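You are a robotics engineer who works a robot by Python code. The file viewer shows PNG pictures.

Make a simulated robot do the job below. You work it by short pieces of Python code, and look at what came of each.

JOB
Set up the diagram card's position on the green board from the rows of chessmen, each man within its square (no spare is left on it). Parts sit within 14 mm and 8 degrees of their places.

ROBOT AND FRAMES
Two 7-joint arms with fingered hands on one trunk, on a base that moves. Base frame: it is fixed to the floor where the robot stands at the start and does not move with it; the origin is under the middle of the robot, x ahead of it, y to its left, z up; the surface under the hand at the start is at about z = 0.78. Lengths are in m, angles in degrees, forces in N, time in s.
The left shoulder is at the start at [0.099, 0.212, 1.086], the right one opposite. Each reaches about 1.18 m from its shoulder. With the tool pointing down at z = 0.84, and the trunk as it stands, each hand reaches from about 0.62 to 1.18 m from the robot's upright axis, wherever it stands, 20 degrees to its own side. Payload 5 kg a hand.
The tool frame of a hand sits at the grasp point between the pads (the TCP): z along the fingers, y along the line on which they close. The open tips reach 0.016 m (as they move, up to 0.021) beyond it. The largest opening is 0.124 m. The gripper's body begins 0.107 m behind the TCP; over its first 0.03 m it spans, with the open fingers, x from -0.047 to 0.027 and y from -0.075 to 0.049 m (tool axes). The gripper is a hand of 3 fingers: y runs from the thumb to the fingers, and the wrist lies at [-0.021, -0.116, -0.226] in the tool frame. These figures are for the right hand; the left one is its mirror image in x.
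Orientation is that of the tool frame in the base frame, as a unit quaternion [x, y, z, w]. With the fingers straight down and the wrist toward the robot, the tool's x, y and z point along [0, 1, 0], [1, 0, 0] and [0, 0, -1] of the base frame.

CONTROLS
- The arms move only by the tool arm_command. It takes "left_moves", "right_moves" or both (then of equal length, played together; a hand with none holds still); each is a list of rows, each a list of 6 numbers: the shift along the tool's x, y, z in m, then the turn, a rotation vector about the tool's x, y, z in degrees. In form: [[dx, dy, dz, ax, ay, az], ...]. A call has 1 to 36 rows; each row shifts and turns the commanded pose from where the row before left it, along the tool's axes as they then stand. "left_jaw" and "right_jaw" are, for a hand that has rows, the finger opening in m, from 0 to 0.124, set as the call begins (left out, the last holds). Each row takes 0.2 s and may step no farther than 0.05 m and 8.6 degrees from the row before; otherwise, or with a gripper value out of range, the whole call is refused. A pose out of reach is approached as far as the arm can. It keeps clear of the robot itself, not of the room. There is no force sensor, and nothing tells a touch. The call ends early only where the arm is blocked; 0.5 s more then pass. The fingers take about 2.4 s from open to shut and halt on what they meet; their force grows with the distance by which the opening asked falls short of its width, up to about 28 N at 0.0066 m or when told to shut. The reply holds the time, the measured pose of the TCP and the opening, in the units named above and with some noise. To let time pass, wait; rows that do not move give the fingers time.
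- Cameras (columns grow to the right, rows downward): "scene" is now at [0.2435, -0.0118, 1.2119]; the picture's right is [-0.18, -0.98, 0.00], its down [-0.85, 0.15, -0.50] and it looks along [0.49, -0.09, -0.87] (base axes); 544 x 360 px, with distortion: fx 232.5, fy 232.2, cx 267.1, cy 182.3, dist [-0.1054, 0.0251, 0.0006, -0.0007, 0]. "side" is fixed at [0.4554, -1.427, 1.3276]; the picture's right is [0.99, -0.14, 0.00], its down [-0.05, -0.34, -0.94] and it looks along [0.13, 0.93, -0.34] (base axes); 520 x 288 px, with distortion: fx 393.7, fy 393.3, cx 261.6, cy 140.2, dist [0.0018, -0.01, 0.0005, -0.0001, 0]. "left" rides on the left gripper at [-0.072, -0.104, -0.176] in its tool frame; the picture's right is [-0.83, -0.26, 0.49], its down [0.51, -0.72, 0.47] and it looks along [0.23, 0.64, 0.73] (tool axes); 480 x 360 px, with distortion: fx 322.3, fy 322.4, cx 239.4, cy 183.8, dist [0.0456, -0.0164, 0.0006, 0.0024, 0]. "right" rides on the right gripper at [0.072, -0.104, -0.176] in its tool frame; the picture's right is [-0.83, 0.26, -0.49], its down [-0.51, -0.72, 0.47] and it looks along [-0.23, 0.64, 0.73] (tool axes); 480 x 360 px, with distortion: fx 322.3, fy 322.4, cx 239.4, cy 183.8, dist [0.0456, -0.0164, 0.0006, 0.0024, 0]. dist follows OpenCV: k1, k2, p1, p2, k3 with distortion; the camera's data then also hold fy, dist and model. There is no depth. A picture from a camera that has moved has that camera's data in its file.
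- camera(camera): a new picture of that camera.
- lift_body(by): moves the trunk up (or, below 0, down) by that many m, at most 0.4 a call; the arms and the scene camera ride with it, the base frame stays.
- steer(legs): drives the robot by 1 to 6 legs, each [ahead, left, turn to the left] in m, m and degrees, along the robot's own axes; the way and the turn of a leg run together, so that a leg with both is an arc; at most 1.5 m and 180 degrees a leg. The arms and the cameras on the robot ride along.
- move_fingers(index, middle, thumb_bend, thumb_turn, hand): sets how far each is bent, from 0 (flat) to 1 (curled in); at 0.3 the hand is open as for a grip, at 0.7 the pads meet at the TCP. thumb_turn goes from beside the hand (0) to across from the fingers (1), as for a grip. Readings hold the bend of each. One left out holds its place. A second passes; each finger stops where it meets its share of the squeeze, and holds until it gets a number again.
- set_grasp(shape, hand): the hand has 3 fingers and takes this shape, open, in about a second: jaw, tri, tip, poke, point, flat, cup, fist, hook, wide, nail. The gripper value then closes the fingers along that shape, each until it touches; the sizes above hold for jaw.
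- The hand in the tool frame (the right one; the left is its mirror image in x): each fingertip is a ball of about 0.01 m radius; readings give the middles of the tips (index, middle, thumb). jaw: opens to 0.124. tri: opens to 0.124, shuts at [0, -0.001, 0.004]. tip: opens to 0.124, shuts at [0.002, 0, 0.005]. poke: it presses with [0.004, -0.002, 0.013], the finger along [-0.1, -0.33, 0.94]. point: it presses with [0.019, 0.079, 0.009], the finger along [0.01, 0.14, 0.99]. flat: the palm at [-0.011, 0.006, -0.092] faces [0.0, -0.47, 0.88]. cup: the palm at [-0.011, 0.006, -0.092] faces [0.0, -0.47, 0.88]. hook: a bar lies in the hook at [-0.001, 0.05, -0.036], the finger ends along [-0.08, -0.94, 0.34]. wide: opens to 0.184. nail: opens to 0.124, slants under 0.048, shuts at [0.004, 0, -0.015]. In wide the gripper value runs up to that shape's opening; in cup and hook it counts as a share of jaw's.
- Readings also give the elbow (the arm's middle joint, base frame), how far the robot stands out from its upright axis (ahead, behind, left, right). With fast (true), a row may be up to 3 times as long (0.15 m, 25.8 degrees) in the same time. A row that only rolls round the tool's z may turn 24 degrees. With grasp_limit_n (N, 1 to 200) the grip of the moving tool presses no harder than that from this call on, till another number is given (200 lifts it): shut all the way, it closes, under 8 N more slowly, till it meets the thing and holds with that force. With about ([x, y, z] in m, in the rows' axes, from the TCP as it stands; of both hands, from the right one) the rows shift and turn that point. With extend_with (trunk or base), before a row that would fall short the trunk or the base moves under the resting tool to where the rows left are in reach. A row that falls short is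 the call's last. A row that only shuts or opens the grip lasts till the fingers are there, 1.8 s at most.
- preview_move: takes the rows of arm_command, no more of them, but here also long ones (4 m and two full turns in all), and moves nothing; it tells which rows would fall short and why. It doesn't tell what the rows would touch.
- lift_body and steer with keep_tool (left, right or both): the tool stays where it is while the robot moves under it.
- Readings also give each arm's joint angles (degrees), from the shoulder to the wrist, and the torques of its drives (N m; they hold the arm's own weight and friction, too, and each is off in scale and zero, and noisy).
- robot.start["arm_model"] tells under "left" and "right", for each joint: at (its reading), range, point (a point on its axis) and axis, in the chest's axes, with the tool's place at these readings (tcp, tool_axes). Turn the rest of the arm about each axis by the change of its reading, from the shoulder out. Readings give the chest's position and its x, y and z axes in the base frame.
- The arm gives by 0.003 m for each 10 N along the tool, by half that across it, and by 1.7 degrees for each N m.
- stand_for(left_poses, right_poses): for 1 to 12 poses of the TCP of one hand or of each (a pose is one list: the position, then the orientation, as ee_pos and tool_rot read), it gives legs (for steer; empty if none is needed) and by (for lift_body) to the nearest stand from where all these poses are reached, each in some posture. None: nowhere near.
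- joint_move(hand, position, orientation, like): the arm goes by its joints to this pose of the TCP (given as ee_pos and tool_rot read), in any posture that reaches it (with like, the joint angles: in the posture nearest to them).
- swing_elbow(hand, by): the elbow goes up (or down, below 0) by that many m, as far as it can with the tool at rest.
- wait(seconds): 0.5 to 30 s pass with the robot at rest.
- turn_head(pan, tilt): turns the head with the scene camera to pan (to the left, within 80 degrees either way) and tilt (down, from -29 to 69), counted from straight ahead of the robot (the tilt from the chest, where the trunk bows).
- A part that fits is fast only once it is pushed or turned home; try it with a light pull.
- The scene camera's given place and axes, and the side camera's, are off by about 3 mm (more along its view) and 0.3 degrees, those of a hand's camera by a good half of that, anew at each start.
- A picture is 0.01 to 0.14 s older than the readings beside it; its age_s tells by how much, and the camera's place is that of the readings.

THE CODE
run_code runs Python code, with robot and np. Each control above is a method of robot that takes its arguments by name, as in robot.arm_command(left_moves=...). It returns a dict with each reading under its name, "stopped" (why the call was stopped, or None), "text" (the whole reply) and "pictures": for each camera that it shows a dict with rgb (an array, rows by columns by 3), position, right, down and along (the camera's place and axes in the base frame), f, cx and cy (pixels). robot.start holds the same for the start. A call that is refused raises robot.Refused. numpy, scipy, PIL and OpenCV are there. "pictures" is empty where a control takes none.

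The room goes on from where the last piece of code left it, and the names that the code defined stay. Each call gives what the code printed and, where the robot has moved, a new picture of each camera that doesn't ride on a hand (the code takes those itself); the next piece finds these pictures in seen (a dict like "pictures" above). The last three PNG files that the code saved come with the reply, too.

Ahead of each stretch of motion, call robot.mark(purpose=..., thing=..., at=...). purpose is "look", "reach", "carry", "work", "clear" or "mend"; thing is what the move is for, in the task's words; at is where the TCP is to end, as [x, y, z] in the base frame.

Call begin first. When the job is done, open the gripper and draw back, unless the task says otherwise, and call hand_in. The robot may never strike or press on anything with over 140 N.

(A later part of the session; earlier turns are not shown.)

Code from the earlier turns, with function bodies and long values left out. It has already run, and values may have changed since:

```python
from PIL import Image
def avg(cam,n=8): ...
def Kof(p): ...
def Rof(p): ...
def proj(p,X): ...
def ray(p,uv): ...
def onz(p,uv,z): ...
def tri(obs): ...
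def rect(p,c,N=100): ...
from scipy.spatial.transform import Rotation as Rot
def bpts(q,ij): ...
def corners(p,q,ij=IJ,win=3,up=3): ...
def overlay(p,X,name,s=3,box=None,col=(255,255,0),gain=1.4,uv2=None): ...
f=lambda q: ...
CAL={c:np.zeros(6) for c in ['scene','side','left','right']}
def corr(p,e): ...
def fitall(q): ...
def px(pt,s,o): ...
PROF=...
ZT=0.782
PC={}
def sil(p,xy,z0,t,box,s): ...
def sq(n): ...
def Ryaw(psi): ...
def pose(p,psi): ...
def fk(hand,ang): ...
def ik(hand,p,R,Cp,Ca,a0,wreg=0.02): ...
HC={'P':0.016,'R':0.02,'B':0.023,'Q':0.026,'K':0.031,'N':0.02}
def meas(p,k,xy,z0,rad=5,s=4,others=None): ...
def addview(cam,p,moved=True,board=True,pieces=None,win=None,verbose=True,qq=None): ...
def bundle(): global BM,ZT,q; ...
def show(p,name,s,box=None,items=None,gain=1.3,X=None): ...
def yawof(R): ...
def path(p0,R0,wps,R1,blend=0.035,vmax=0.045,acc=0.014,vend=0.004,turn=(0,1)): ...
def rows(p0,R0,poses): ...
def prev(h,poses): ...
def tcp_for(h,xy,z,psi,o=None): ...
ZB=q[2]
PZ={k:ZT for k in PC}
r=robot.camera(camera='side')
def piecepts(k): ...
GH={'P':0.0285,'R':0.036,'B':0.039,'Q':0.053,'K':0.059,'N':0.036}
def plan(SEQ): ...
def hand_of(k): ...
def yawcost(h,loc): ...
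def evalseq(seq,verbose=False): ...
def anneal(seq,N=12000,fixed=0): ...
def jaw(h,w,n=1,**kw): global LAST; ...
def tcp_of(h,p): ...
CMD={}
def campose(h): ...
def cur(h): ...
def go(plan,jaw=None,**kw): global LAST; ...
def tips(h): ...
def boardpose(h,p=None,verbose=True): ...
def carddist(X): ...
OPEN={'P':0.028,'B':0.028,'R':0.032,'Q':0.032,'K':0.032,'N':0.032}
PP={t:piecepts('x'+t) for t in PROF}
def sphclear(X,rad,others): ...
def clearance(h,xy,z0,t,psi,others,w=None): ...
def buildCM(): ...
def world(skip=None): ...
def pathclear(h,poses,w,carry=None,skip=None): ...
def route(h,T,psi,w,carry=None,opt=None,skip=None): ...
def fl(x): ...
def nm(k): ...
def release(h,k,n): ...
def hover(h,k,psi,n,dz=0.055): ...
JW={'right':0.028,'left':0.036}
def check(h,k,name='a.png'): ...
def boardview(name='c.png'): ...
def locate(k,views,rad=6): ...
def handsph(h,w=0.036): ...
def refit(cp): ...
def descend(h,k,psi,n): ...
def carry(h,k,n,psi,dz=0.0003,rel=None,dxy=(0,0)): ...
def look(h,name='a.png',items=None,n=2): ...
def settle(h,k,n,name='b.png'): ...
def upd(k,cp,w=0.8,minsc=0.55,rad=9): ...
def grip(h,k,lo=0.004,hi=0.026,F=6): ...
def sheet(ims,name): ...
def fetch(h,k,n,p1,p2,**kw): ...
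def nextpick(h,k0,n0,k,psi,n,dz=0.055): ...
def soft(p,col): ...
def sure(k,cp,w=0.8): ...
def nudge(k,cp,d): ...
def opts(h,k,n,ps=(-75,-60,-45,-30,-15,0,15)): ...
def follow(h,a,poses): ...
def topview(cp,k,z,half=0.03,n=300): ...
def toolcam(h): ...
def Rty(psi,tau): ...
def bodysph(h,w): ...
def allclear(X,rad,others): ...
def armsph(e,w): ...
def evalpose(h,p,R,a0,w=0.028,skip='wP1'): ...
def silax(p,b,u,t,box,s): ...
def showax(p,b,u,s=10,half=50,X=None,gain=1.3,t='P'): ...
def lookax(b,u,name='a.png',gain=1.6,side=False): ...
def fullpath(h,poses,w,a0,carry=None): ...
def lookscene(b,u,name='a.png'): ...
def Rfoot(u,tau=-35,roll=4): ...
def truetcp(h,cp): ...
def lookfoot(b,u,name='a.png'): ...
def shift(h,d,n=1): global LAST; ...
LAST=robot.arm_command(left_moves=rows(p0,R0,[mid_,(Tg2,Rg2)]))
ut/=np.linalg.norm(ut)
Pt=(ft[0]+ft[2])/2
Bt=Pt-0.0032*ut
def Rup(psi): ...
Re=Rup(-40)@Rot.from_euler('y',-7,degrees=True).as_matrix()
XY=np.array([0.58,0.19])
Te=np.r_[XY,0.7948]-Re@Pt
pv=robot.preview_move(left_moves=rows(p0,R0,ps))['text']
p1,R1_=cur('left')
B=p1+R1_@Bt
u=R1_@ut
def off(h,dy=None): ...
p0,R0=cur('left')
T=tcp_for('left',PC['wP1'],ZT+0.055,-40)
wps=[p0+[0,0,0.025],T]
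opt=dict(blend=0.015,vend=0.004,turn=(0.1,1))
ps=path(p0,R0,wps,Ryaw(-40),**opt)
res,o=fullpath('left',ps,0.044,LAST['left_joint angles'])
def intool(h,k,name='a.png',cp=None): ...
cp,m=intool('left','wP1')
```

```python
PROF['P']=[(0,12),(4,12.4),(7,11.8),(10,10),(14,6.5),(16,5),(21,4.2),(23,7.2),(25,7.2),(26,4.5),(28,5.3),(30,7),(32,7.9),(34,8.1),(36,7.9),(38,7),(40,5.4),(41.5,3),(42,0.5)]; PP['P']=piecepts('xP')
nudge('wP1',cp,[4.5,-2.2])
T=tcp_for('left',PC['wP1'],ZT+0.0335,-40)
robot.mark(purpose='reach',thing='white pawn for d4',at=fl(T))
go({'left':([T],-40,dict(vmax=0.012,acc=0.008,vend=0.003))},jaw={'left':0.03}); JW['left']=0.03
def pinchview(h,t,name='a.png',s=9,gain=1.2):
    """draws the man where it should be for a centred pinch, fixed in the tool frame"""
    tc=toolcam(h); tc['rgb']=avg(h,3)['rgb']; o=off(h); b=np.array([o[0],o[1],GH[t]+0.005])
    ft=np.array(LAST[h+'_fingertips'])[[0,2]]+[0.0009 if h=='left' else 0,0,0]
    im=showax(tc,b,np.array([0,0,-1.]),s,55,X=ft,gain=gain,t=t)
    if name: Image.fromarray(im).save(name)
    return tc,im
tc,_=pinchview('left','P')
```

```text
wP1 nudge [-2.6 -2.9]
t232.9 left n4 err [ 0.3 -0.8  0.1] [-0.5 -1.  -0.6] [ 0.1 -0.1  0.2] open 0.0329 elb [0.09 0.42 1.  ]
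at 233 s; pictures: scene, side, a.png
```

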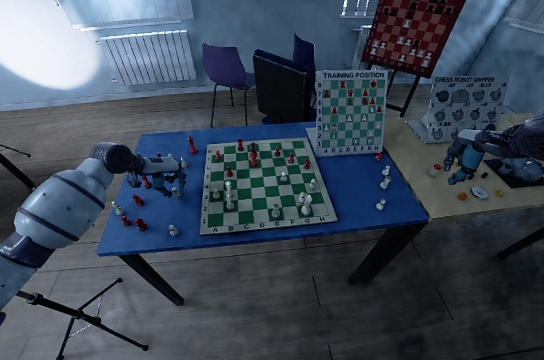

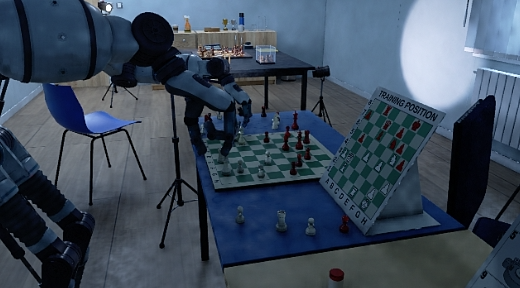

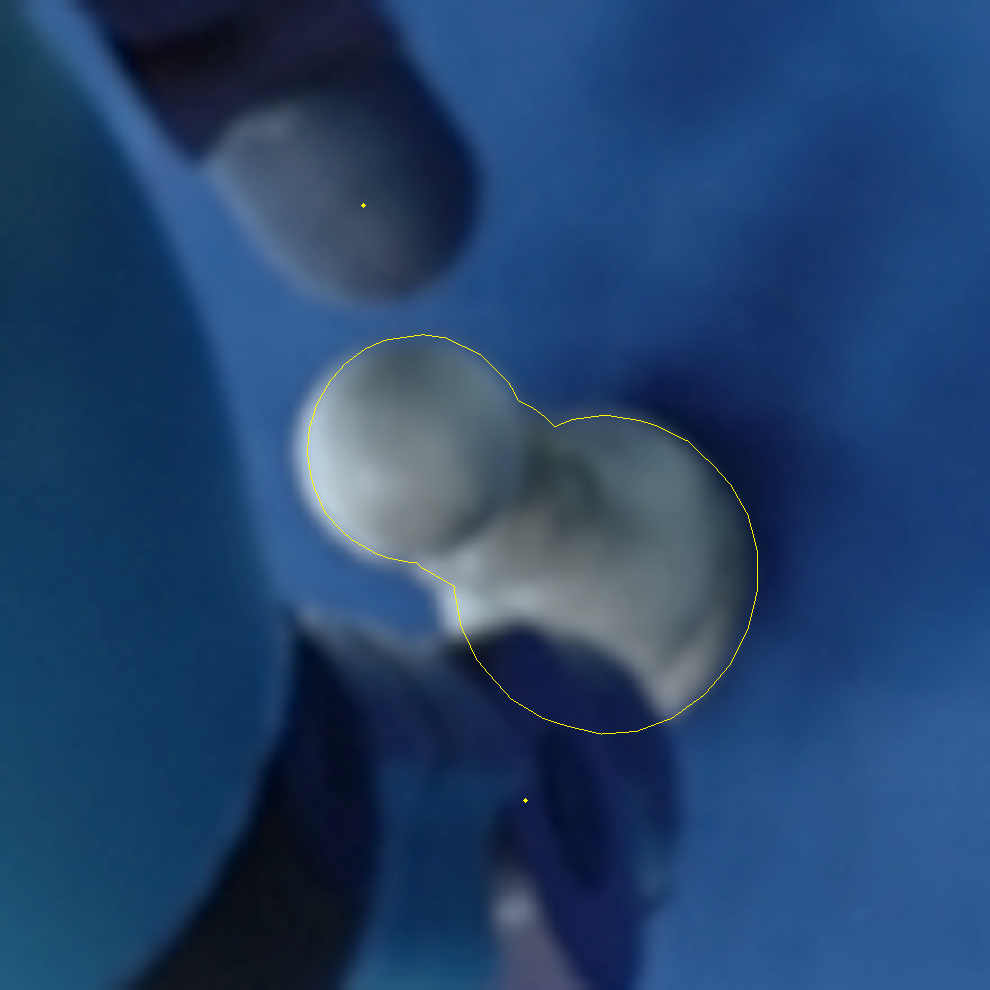

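```python
grip('left','wP1',lo=0.007,hi=0.014,F=4); a=pinchview('left','P',None,7)[1]
carry('left','wP1','d4',-40); t=np.array(LAST['left_fingertips']); print('gap',t[0,1]-t[2,1]-0.02)
b=pinchview('left','P',None,7)[1]; Image.fromarray(np.hstack([a,b])).save('b.png')
_l=look('left','a.png',items={'wP1':(sq('d4')[:2],ZB)})
```

```text
t234.7 left jaw 0.0091 [[-0.0028, 0.0128, 0.0057], [0.0133, -0.0041, -0.0626], [0.0, -0.0158, 0.0035]] [0.5816, 0.1853, 0.8138] 
tip gap 0.0086
via z 0.895
t238.0 left n14 err [2.1 0.2 2.2] [ 0.4 -0.1  0.5] [ 0.1 -0.1  0.1] open 0.0094 elb [0.22 0.25 0.95]
gap 0.010199999999999997
at 238 s; pictures: scene, side, b.png, a.png
```

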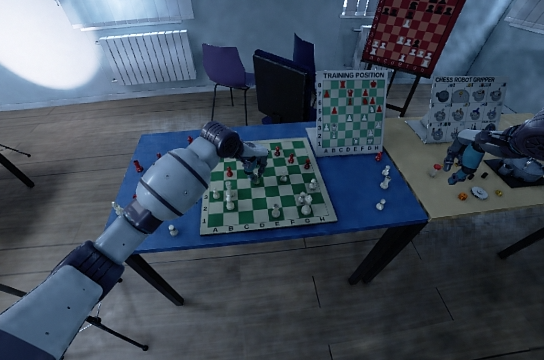

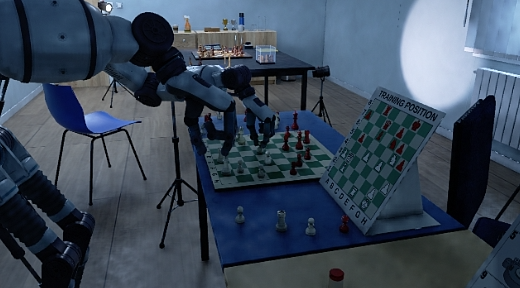

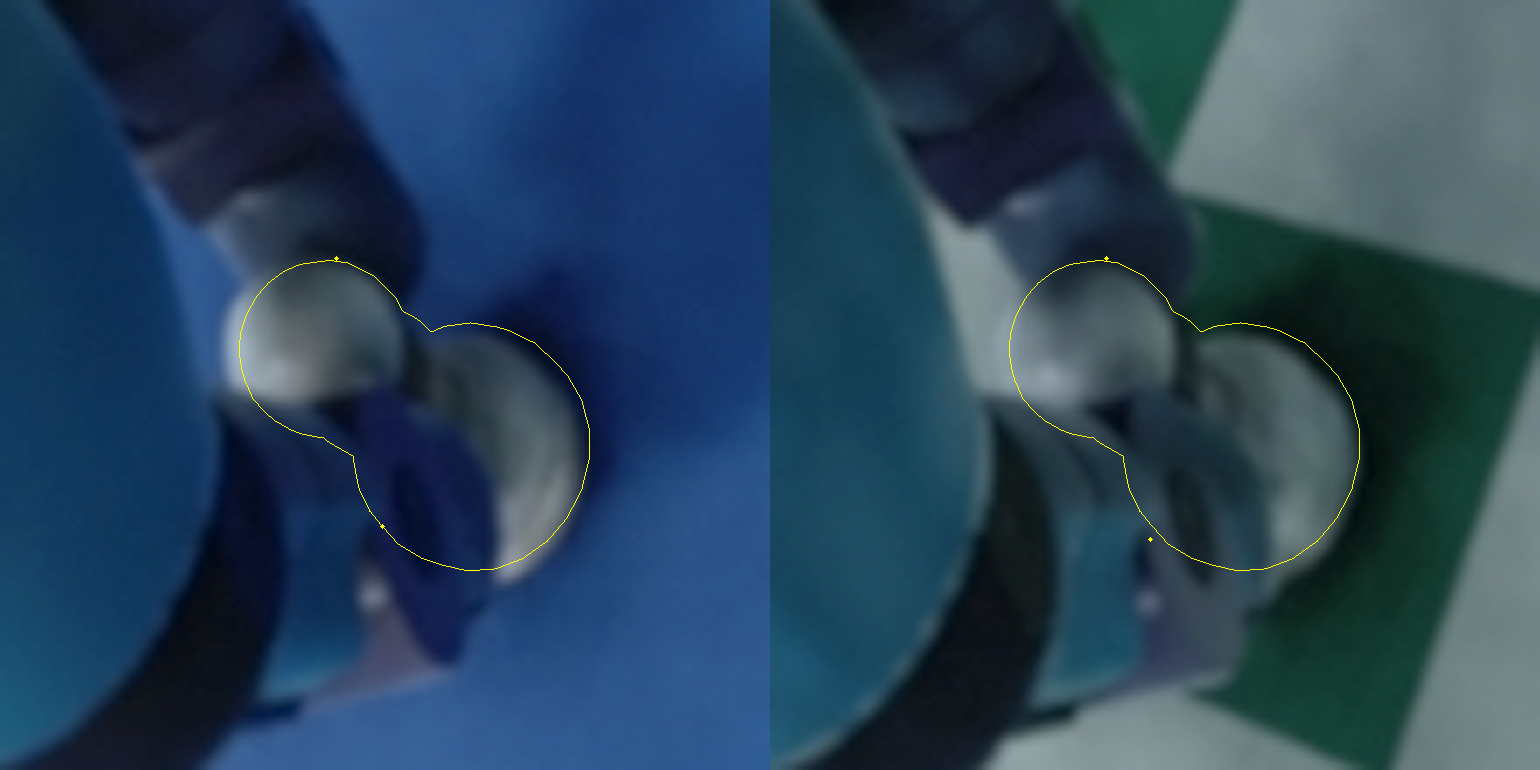

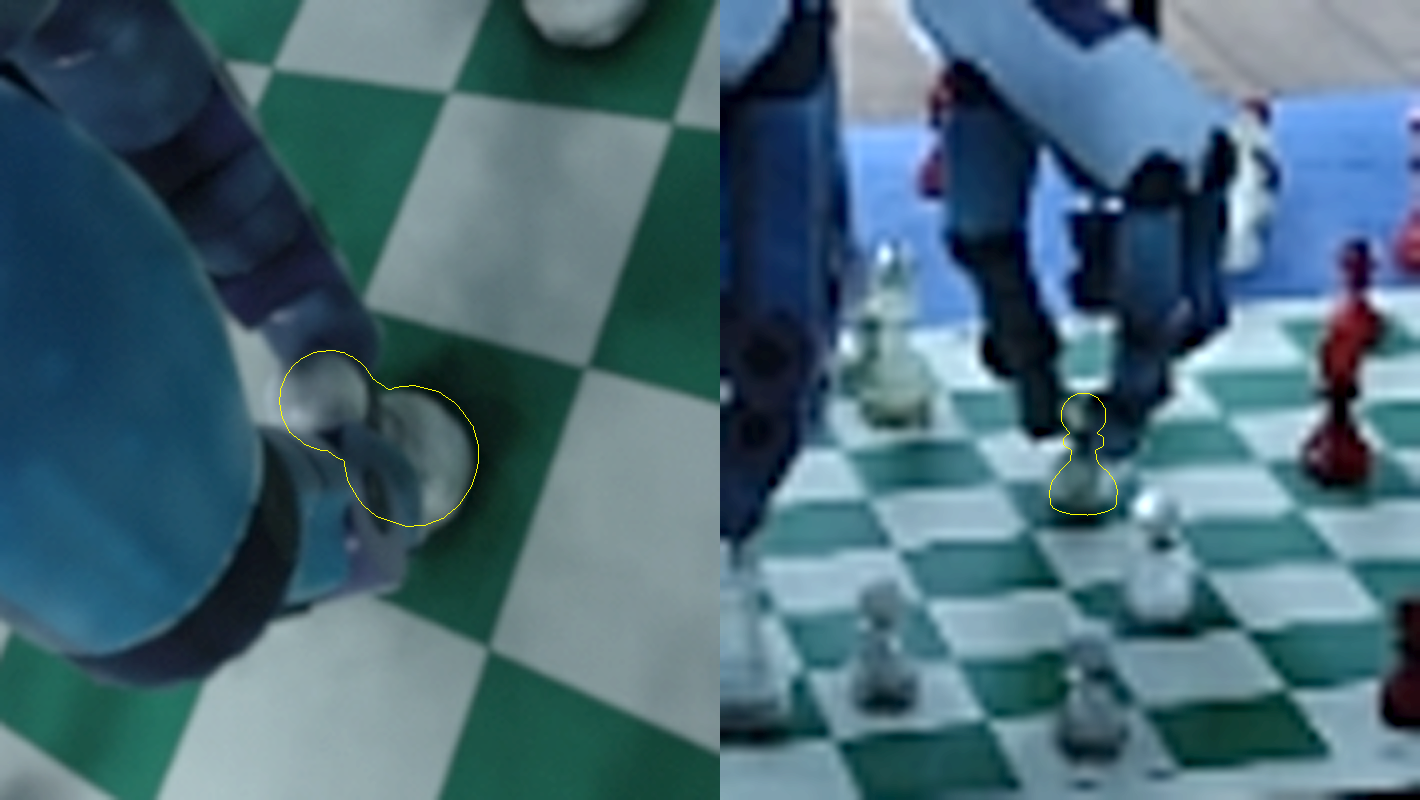

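```python
JW['left']=0.028
print(prev('left',[(np.r_[cur('left')[0][:2],0.9],-40),(np.r_[PC['wN2'],0.9],-88),(np.r_[PC['wN2'],0.825],-88),(np.r_[PC['wN2'],0.92],-88),(np.r_[sq('g5')[:2],0.92],-30),(np.r_[sq('g5')[:2],0.835],-30)]))
OPEN['N']=0.028
cpL=nextpick('left','wP1','d4','wN2',-88,'g5',dz=0.05)
cp,m=intool('left','wN2'); Image.fromarray(np.hstack([topview(cp,'wN2',z,n=400) for z in (0.005,0.025,0.04,0.05)])).save('c.png')
```

```text
every row is in reach
left fingertips at the last pose, as now bent (base frame): [[0.71, -0.261, 0.829], [0.704, -0.239, 0.901], [0.686, -0.244, 0.832]]
t239.7 left jaw 0.0267 [[-0.0025, 0.0243, 0.0055], [0.0128, -0.0047, -0.0566], [-0.0003, -0.0252, 0.0022]] [0.6355, -0.1072, 0.8278] 
via z 0.894
t242.6 left n12 err [ 1.8 -0.3  1.3] [-0.5 -0.  -1. ] [-0.2 -0.1 -0.1] open 0.0267 elb [0.32 0.28 1.11]
wN2 seen off by mm [-2.8  0.6] score 0.84
board tcp - filtered [-0.1  1.2  0.5] 20
wN2 off [-2.8  1.4] [3.5  0.25] 0.84
at 243 s; pictures: scene, side, b.png, a.png, c.png
```

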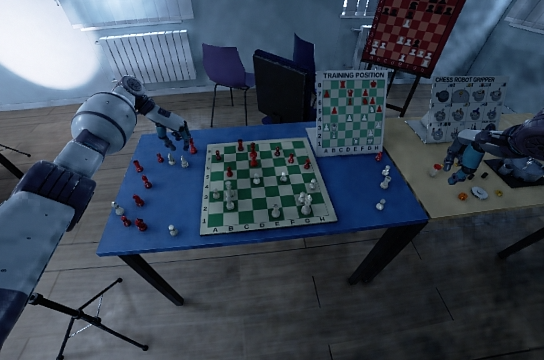

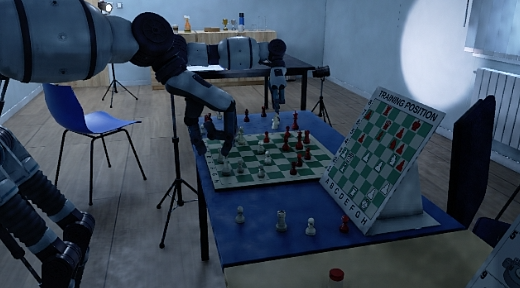

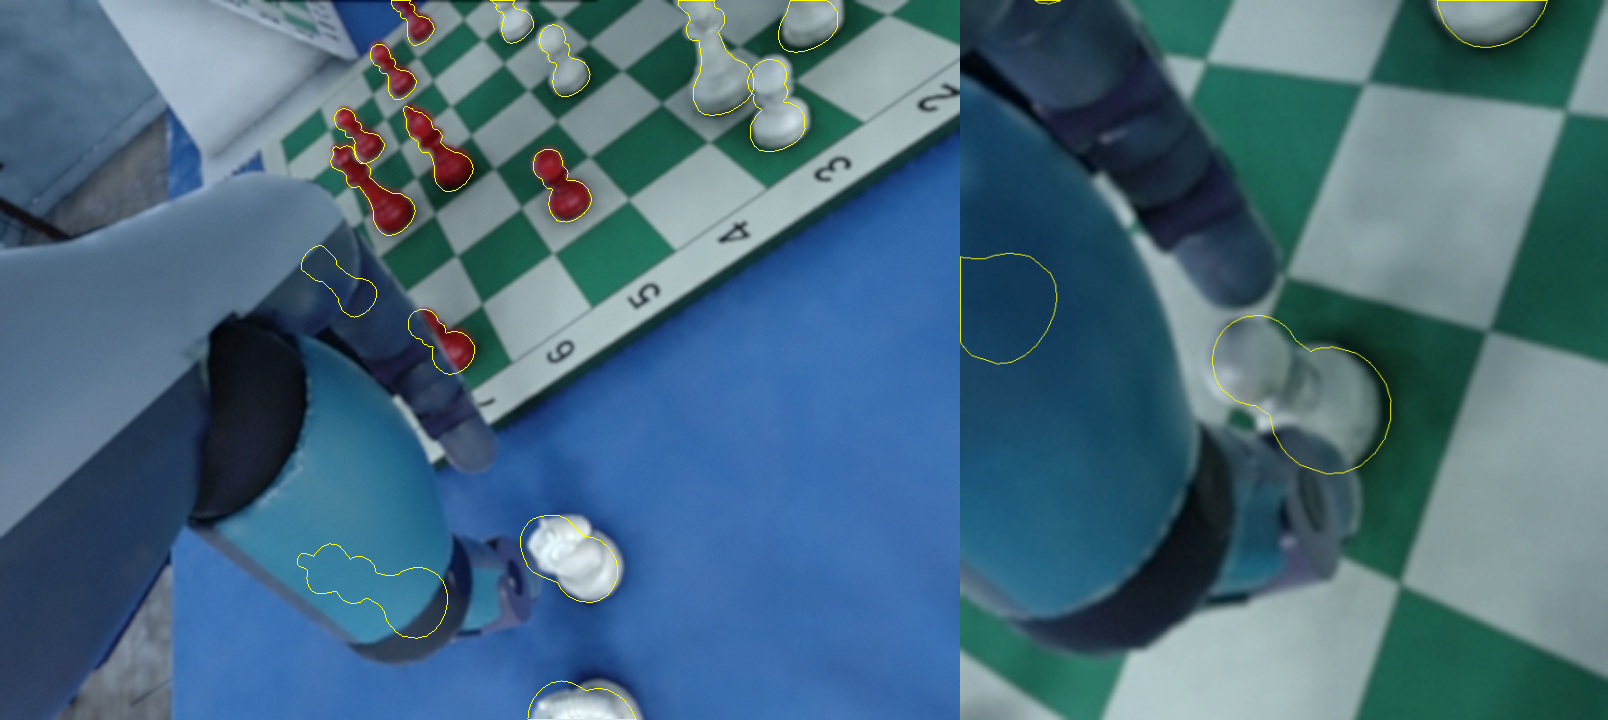

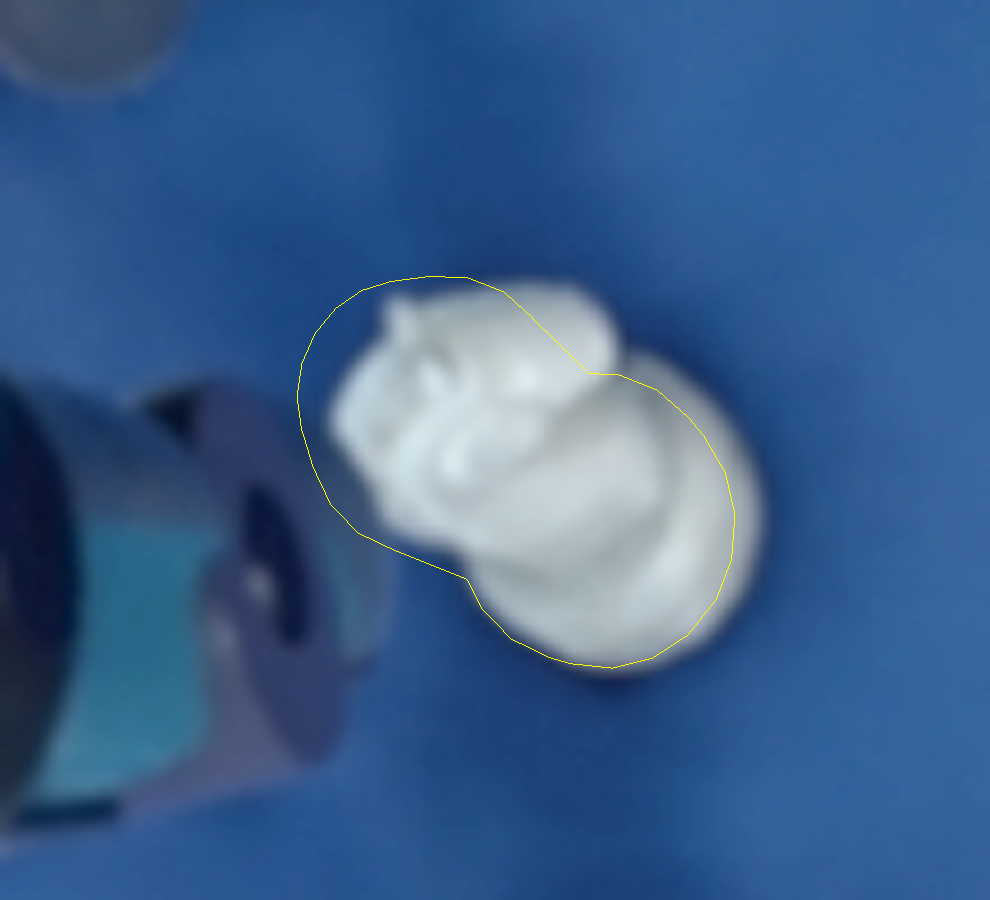

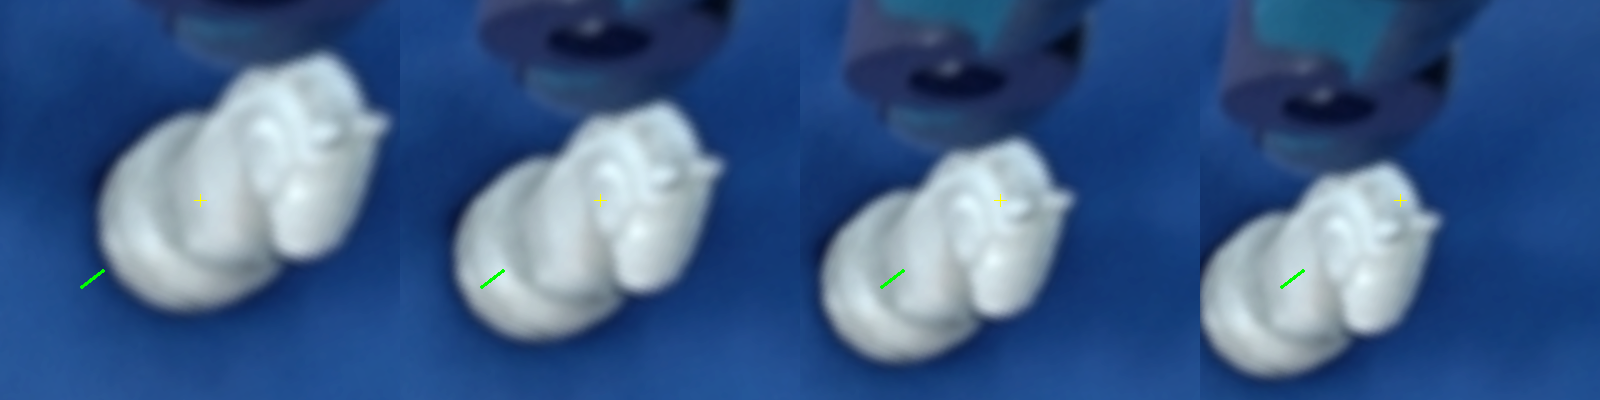

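```python
PC['wN2']=PC['wN2']+[-0.002,0.0007]; GH['N']=0.037
T=tcp_for('left',PC['wN2']+[0.0012,0],ZT+GH['N']+0.005,-88)
robot.mark(purpose='reach',thing='white knight for g5',at=fl(T))
p0,_R=cur('left'); go({'left':([np.r_[T[:2],p0[2]-0.015],T],-88,dict(vmax=0.022,blend=0.01))})
tc,a=pinchview('left','N',None,7); _l=look('left','b.png'); Image.fromarray(a).save('a.png')
```

```text
t243.8 left n4 err [ 1.5 -2.9 -0.9] [ 0.3 -1.1  0.7] [-0.2 -0.1 -0.1] open 0.0267 elb [0.33 0.26 1.1 ]
at 244 s; pictures: scene, side, b.png, a.png
```

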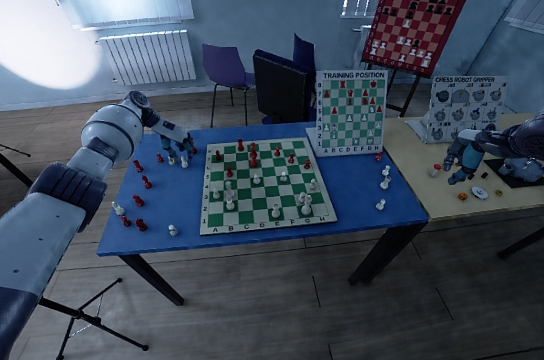

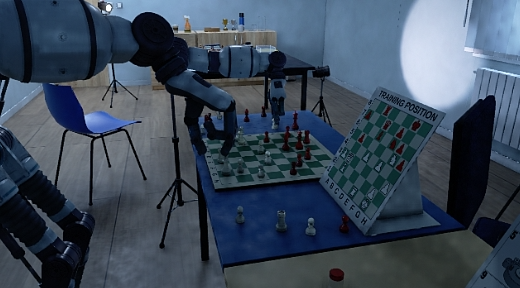

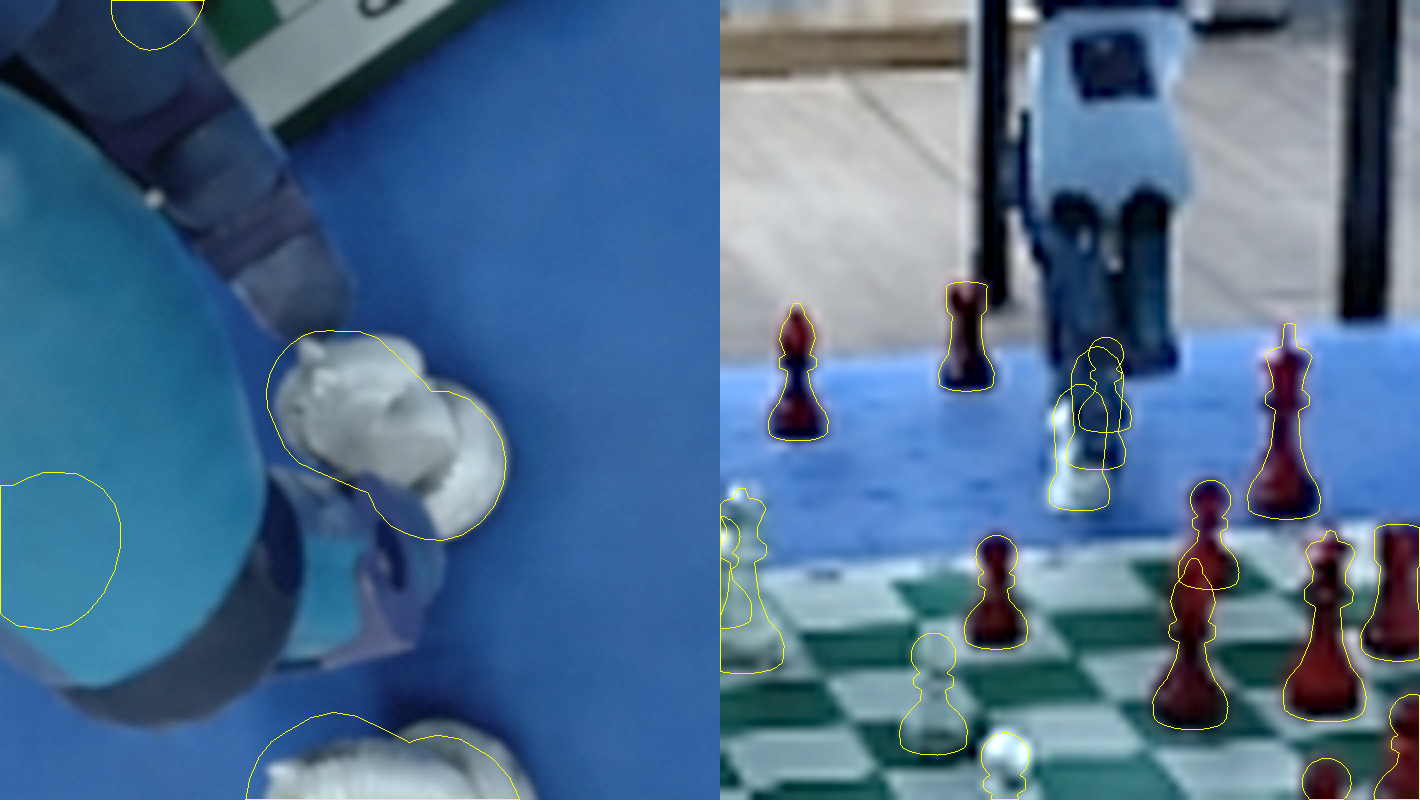

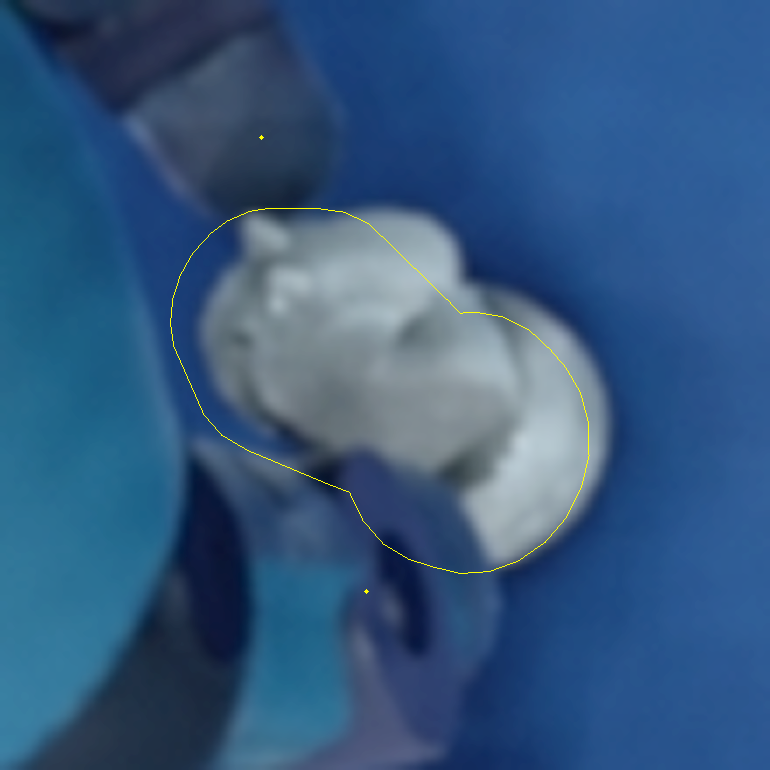

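```python
jaw('left',0.0,grasp_limit_n=4)
b=pinchview('left','N',None,7)[1]; Image.fromarray(np.hstack([a,b])).save('a.png')
```

```text
t245.4 left jaw 0.0072 [[-0.0025, 0.0113, 0.0051], [0.0127, -0.0049, -0.0627], [-0.0002, -0.0156, 0.003]] [0.7426, 0.1931, 0.8214]
at 245 s; pictures: scene, side, a.png
```

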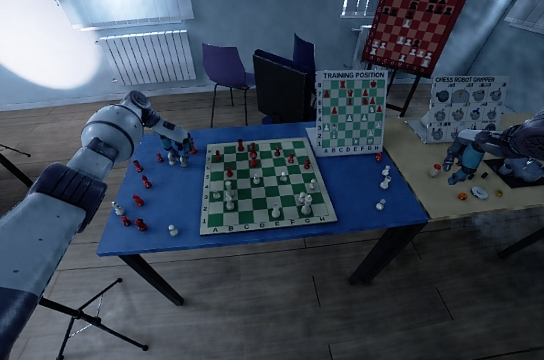

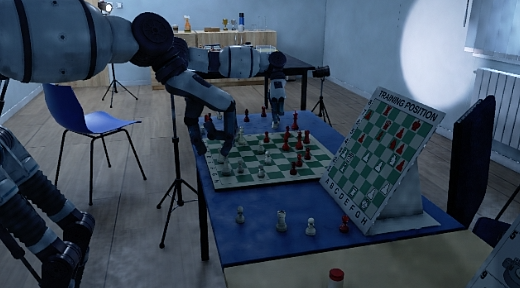

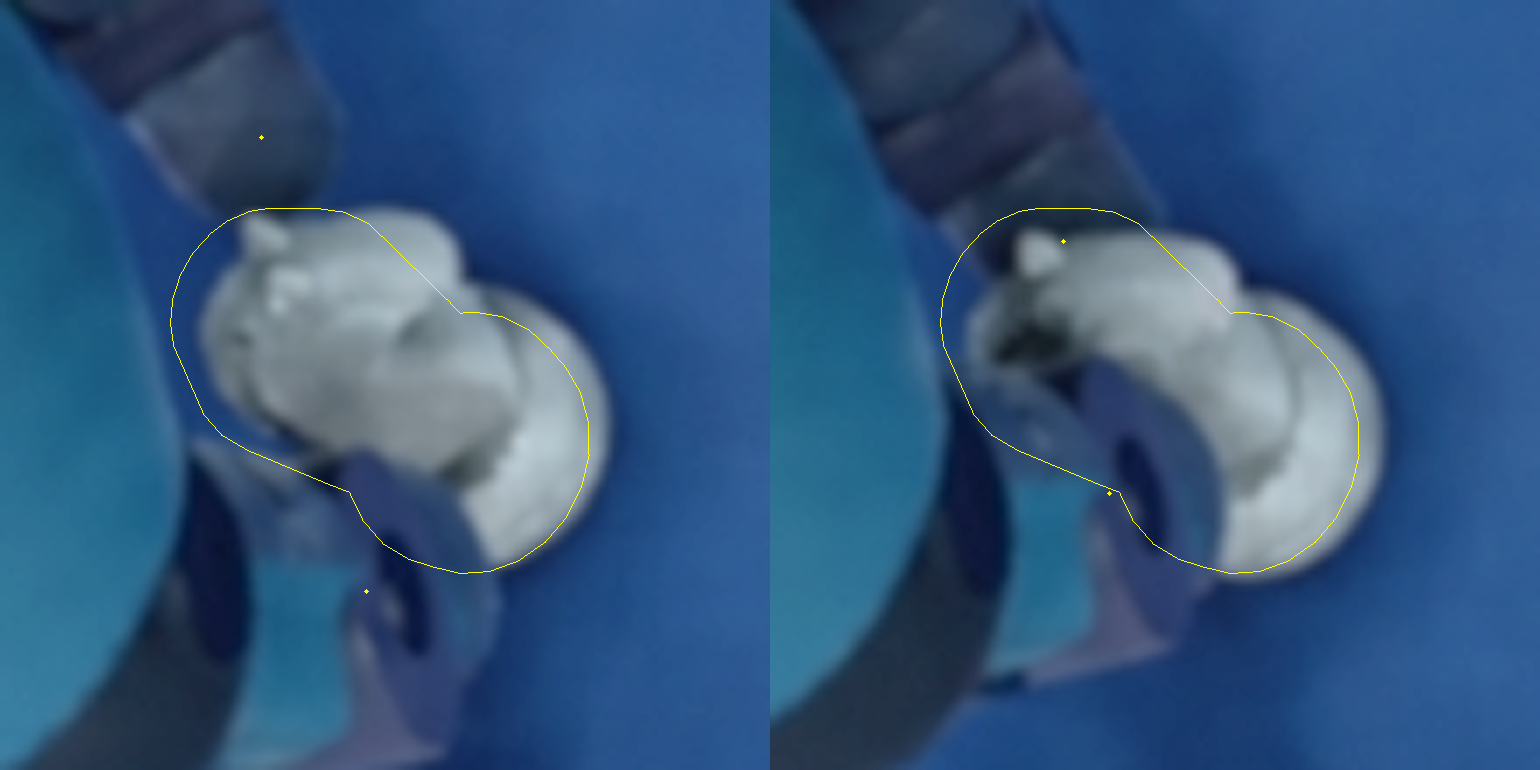

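```python
import inspect
print(cur('left'))
print(LAST['left_fingertips'])
```

```text
(array([0.74126506, 0.19369138, 0.8223675 ]), array([[ 9.99399232e-01,  3.46549054e-02,  4.61781207e-04],
       [ 3.46553908e-02, -9.99398729e-01, -1.08835192e-03],
       [ 4.23786819e-04,  1.10370128e-03, -9.99999301e-01]]))
[[-0.0025, 0.0113, 0.0051], [0.0127, -0.0049, -0.0627], [-0.0002, -0.0156, 0.003]]
at 245 s; pictures: none, as the robot has not moved
```

```python
tc,im=pinchview('left','N','a.png',s=8)
print(PC['wN2'],sq('g5'))
show(corr(avg('scene',3),CAL['scene']),'b.png',3)
```

```text
[0.73940626 0.19357349] [ 0.69989897 -0.25193714  0.79165788]
at 245 s; pictures: a.png, b.png
```

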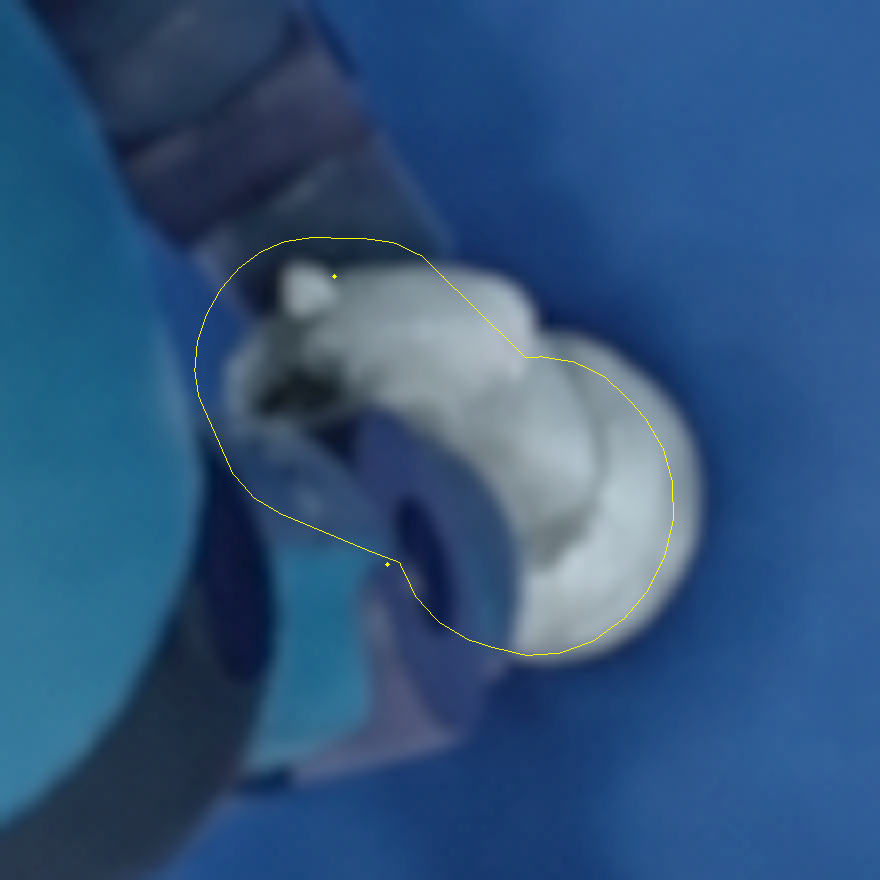

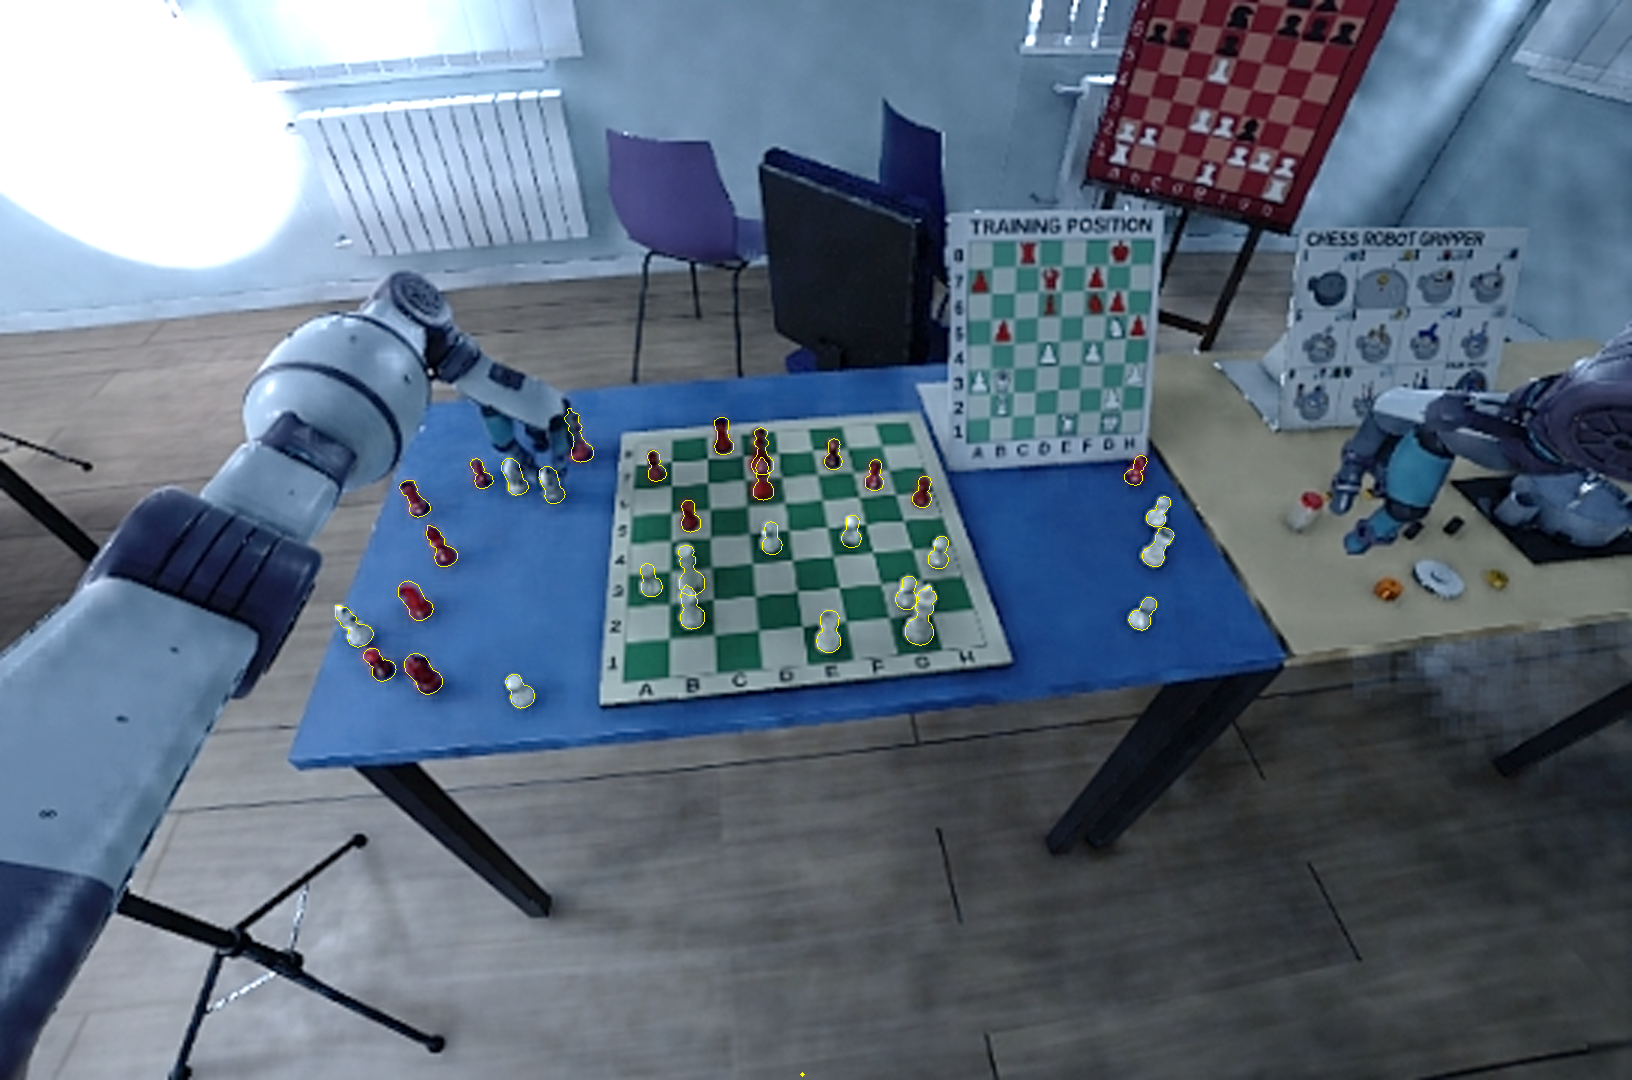

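```python
rel=np.array([-0.003,0,0])
T=tcp_for('left',sq('g5')[:2],ZB+GH['N']+0.005,-30,rel)
robot.mark(purpose='carry',thing='white knight to g5',at=fl(T))
p0,R0=cur('left')
go({'left':([p0+[0,0,0.02]],-88,dict(vmax=0.012))})
t=np.array(LAST['left_fingertips']); print(t, t[0,1]-t[2,1]-0.02)
tc,im=pinchview('left','N','a.png',s=8)
```

```text
t246.3 left n3 err [ 0.3 -0.6 -1.5] [ 1.6  0.9 -1.6] [-0.2 -0.2 -0.1] open 0.0046 elb [0.32 0.26 1.1 ]
[[-0.003   0.0097  0.0067]
 [ 0.0127 -0.0043 -0.0653]
 [-0.0002 -0.0168  0.0027]] 0.006499999999999999
at 246 s; pictures: scene, side, a.png
```

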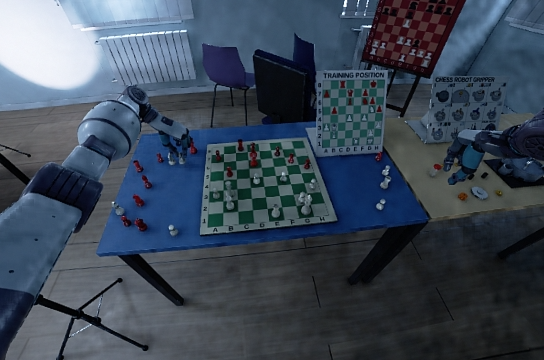

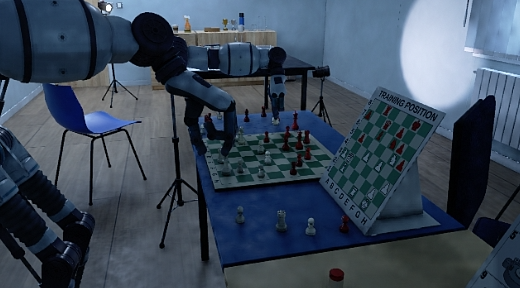

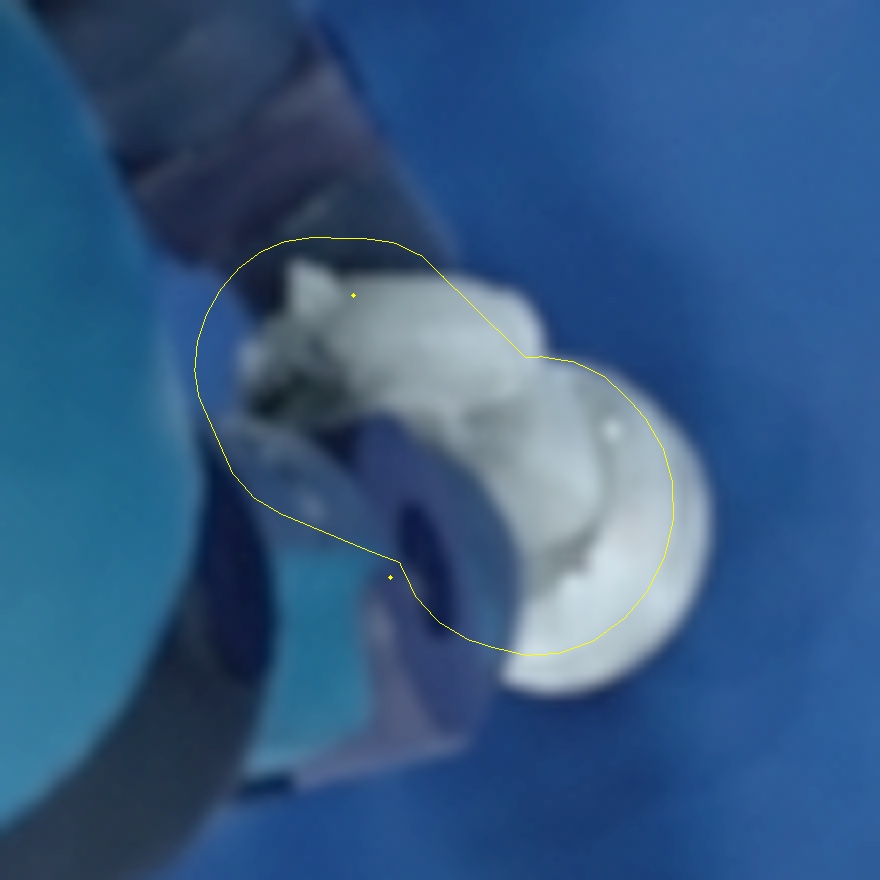

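```python
import time
im0=im.copy()
time.sleep(1.0)
tc,im1=pinchview('left','N',None,s=8)
r=robot.camera(camera='left'); t=np.array(r['left_fingertips']); print(r['t'],t, t[0,1]-t[2,1]-0.02)
Image.fromarray(np.hstack([im0,im1])).save('a.png')
```

```text
Traceback (most recent call last):
  File "code85", line 5, in <module>
    r=robot.camera(camera='left'); t=np.array(r['left_fingertips']); print(r['t'],t, t[0,1]-t[2,1]-0.02)
                                              ~^^^^^^^^^^^^^^^^^^^
KeyError: 'left_fingertips'
at 246 s; pictures: none, as the robot has not moved
```

```python
print(r.keys(), r.get('t'))
Image.fromarray(np.hstack([im0,im1])).save('a.png')
```

```text
dict_keys(['stopped', 'text', 'taken', 'pictures']) None
at 246 s; pictures: a.png
```

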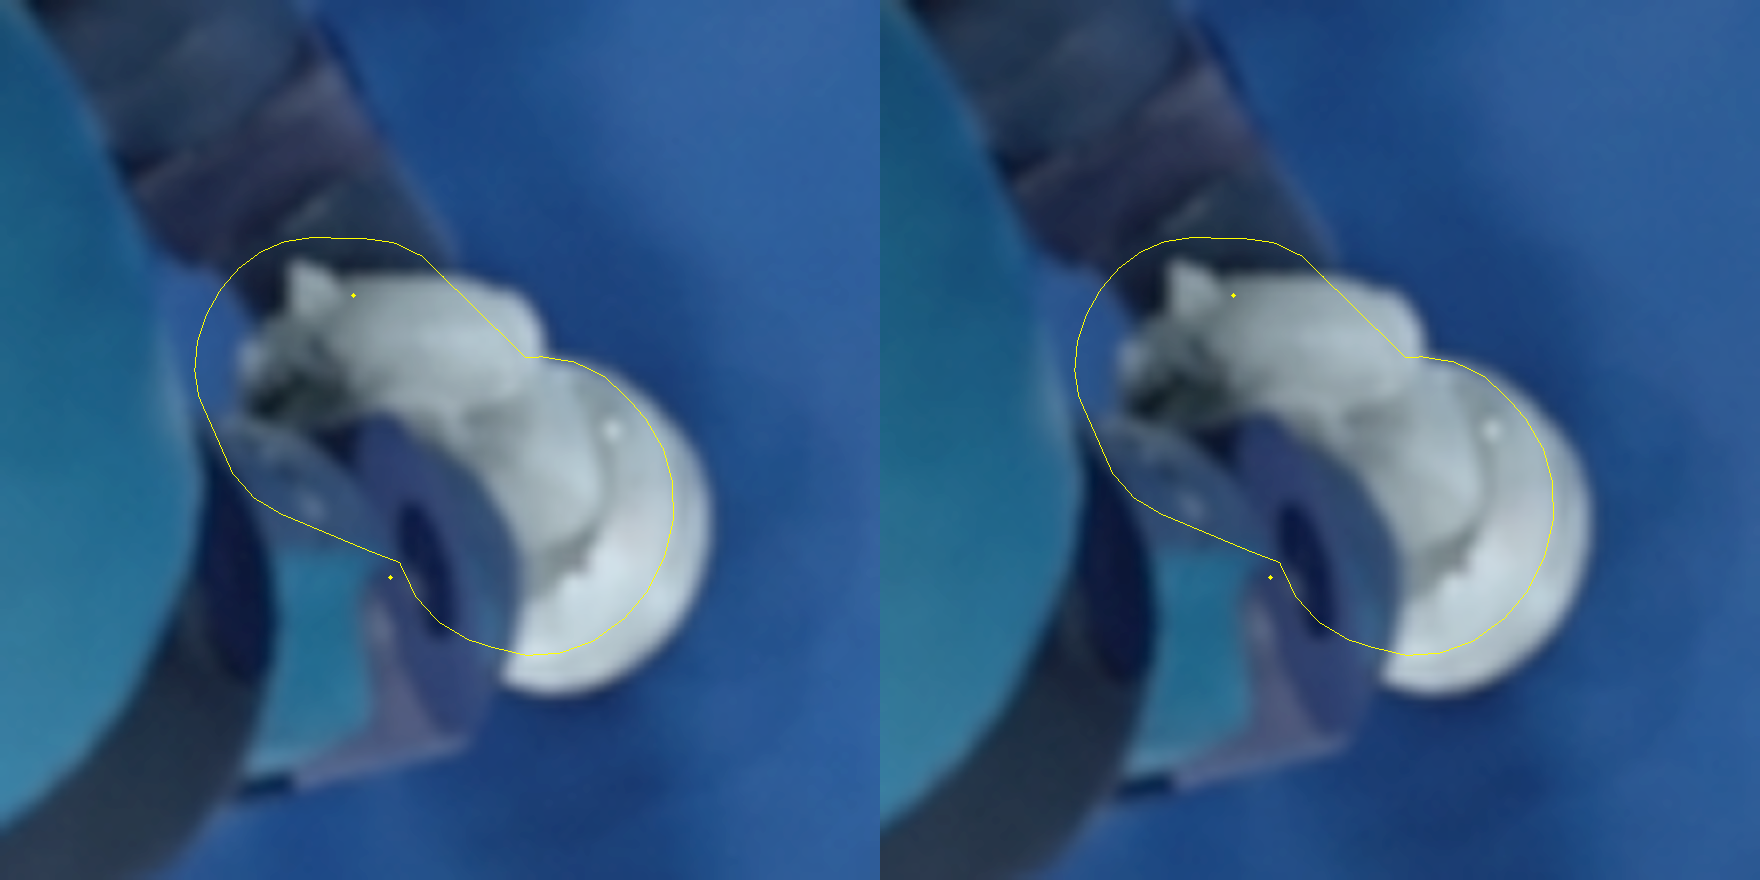

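```python
o=off('left'); b=np.array([o[0],o[1],GH['N']+0.005-0.003])
u=proj(tc,b)[0]
d=np.array([25,30])/8.
# local jacobian
J=np.array([(proj(tc,b+e*0.001)[0]-u) for e in np.eye(3)[:2]]).T
dxy=np.linalg.solve(J,d); print('shift mm',dxy)
rel=np.r_[o[:2]+dxy*0.001*0.8,0]; print(rel)
print(opts('left','wN2','g5'))
```

```text
shift mm [-1.33492603 -3.80564519]
[-0.00146794 -0.00224452  0.        ]
wN2 pick [(-75, 10), (-60, 17), (-45, 25), (-30, 28), (-15, 19), (0, 15), (15, 20)]
g5 place [(-75, 4), (-60, 4), (-45, 9), (-30, 16), (-15, 8), (0, 2), (15, -1)]
None
at 246 s; pictures: none, as the robot has not moved
```

```python
rel=np.array([-0.0018,-0.0018,0])
carry('left','wN2','g5',-30,dz=0.0008,rel=rel)
t=np.array(LAST['left_fingertips']); print(t, t[0,1]-t[2,1]-0.02)
p,s,im=look('left','a.png',items={'wN2':(sq('g5')[:2],ZB)})
tc,im=pinchview('left','N','b.png',s=8)
```

```text
via z 0.927
t250.4 left n18 err [ 0.1  0.1 -2.2] [-3.2  1.2 -2.4] [0.3 0.1 0.2] open 0.0043 elb [0.29 0.12 0.98]
[[-0.003   0.0097  0.0067]
 [ 0.0131 -0.0034 -0.0672]
 [-0.0002 -0.0168  0.0027]] 0.006499999999999999
at 250 s; pictures: scene, side, a.png, b.png
```

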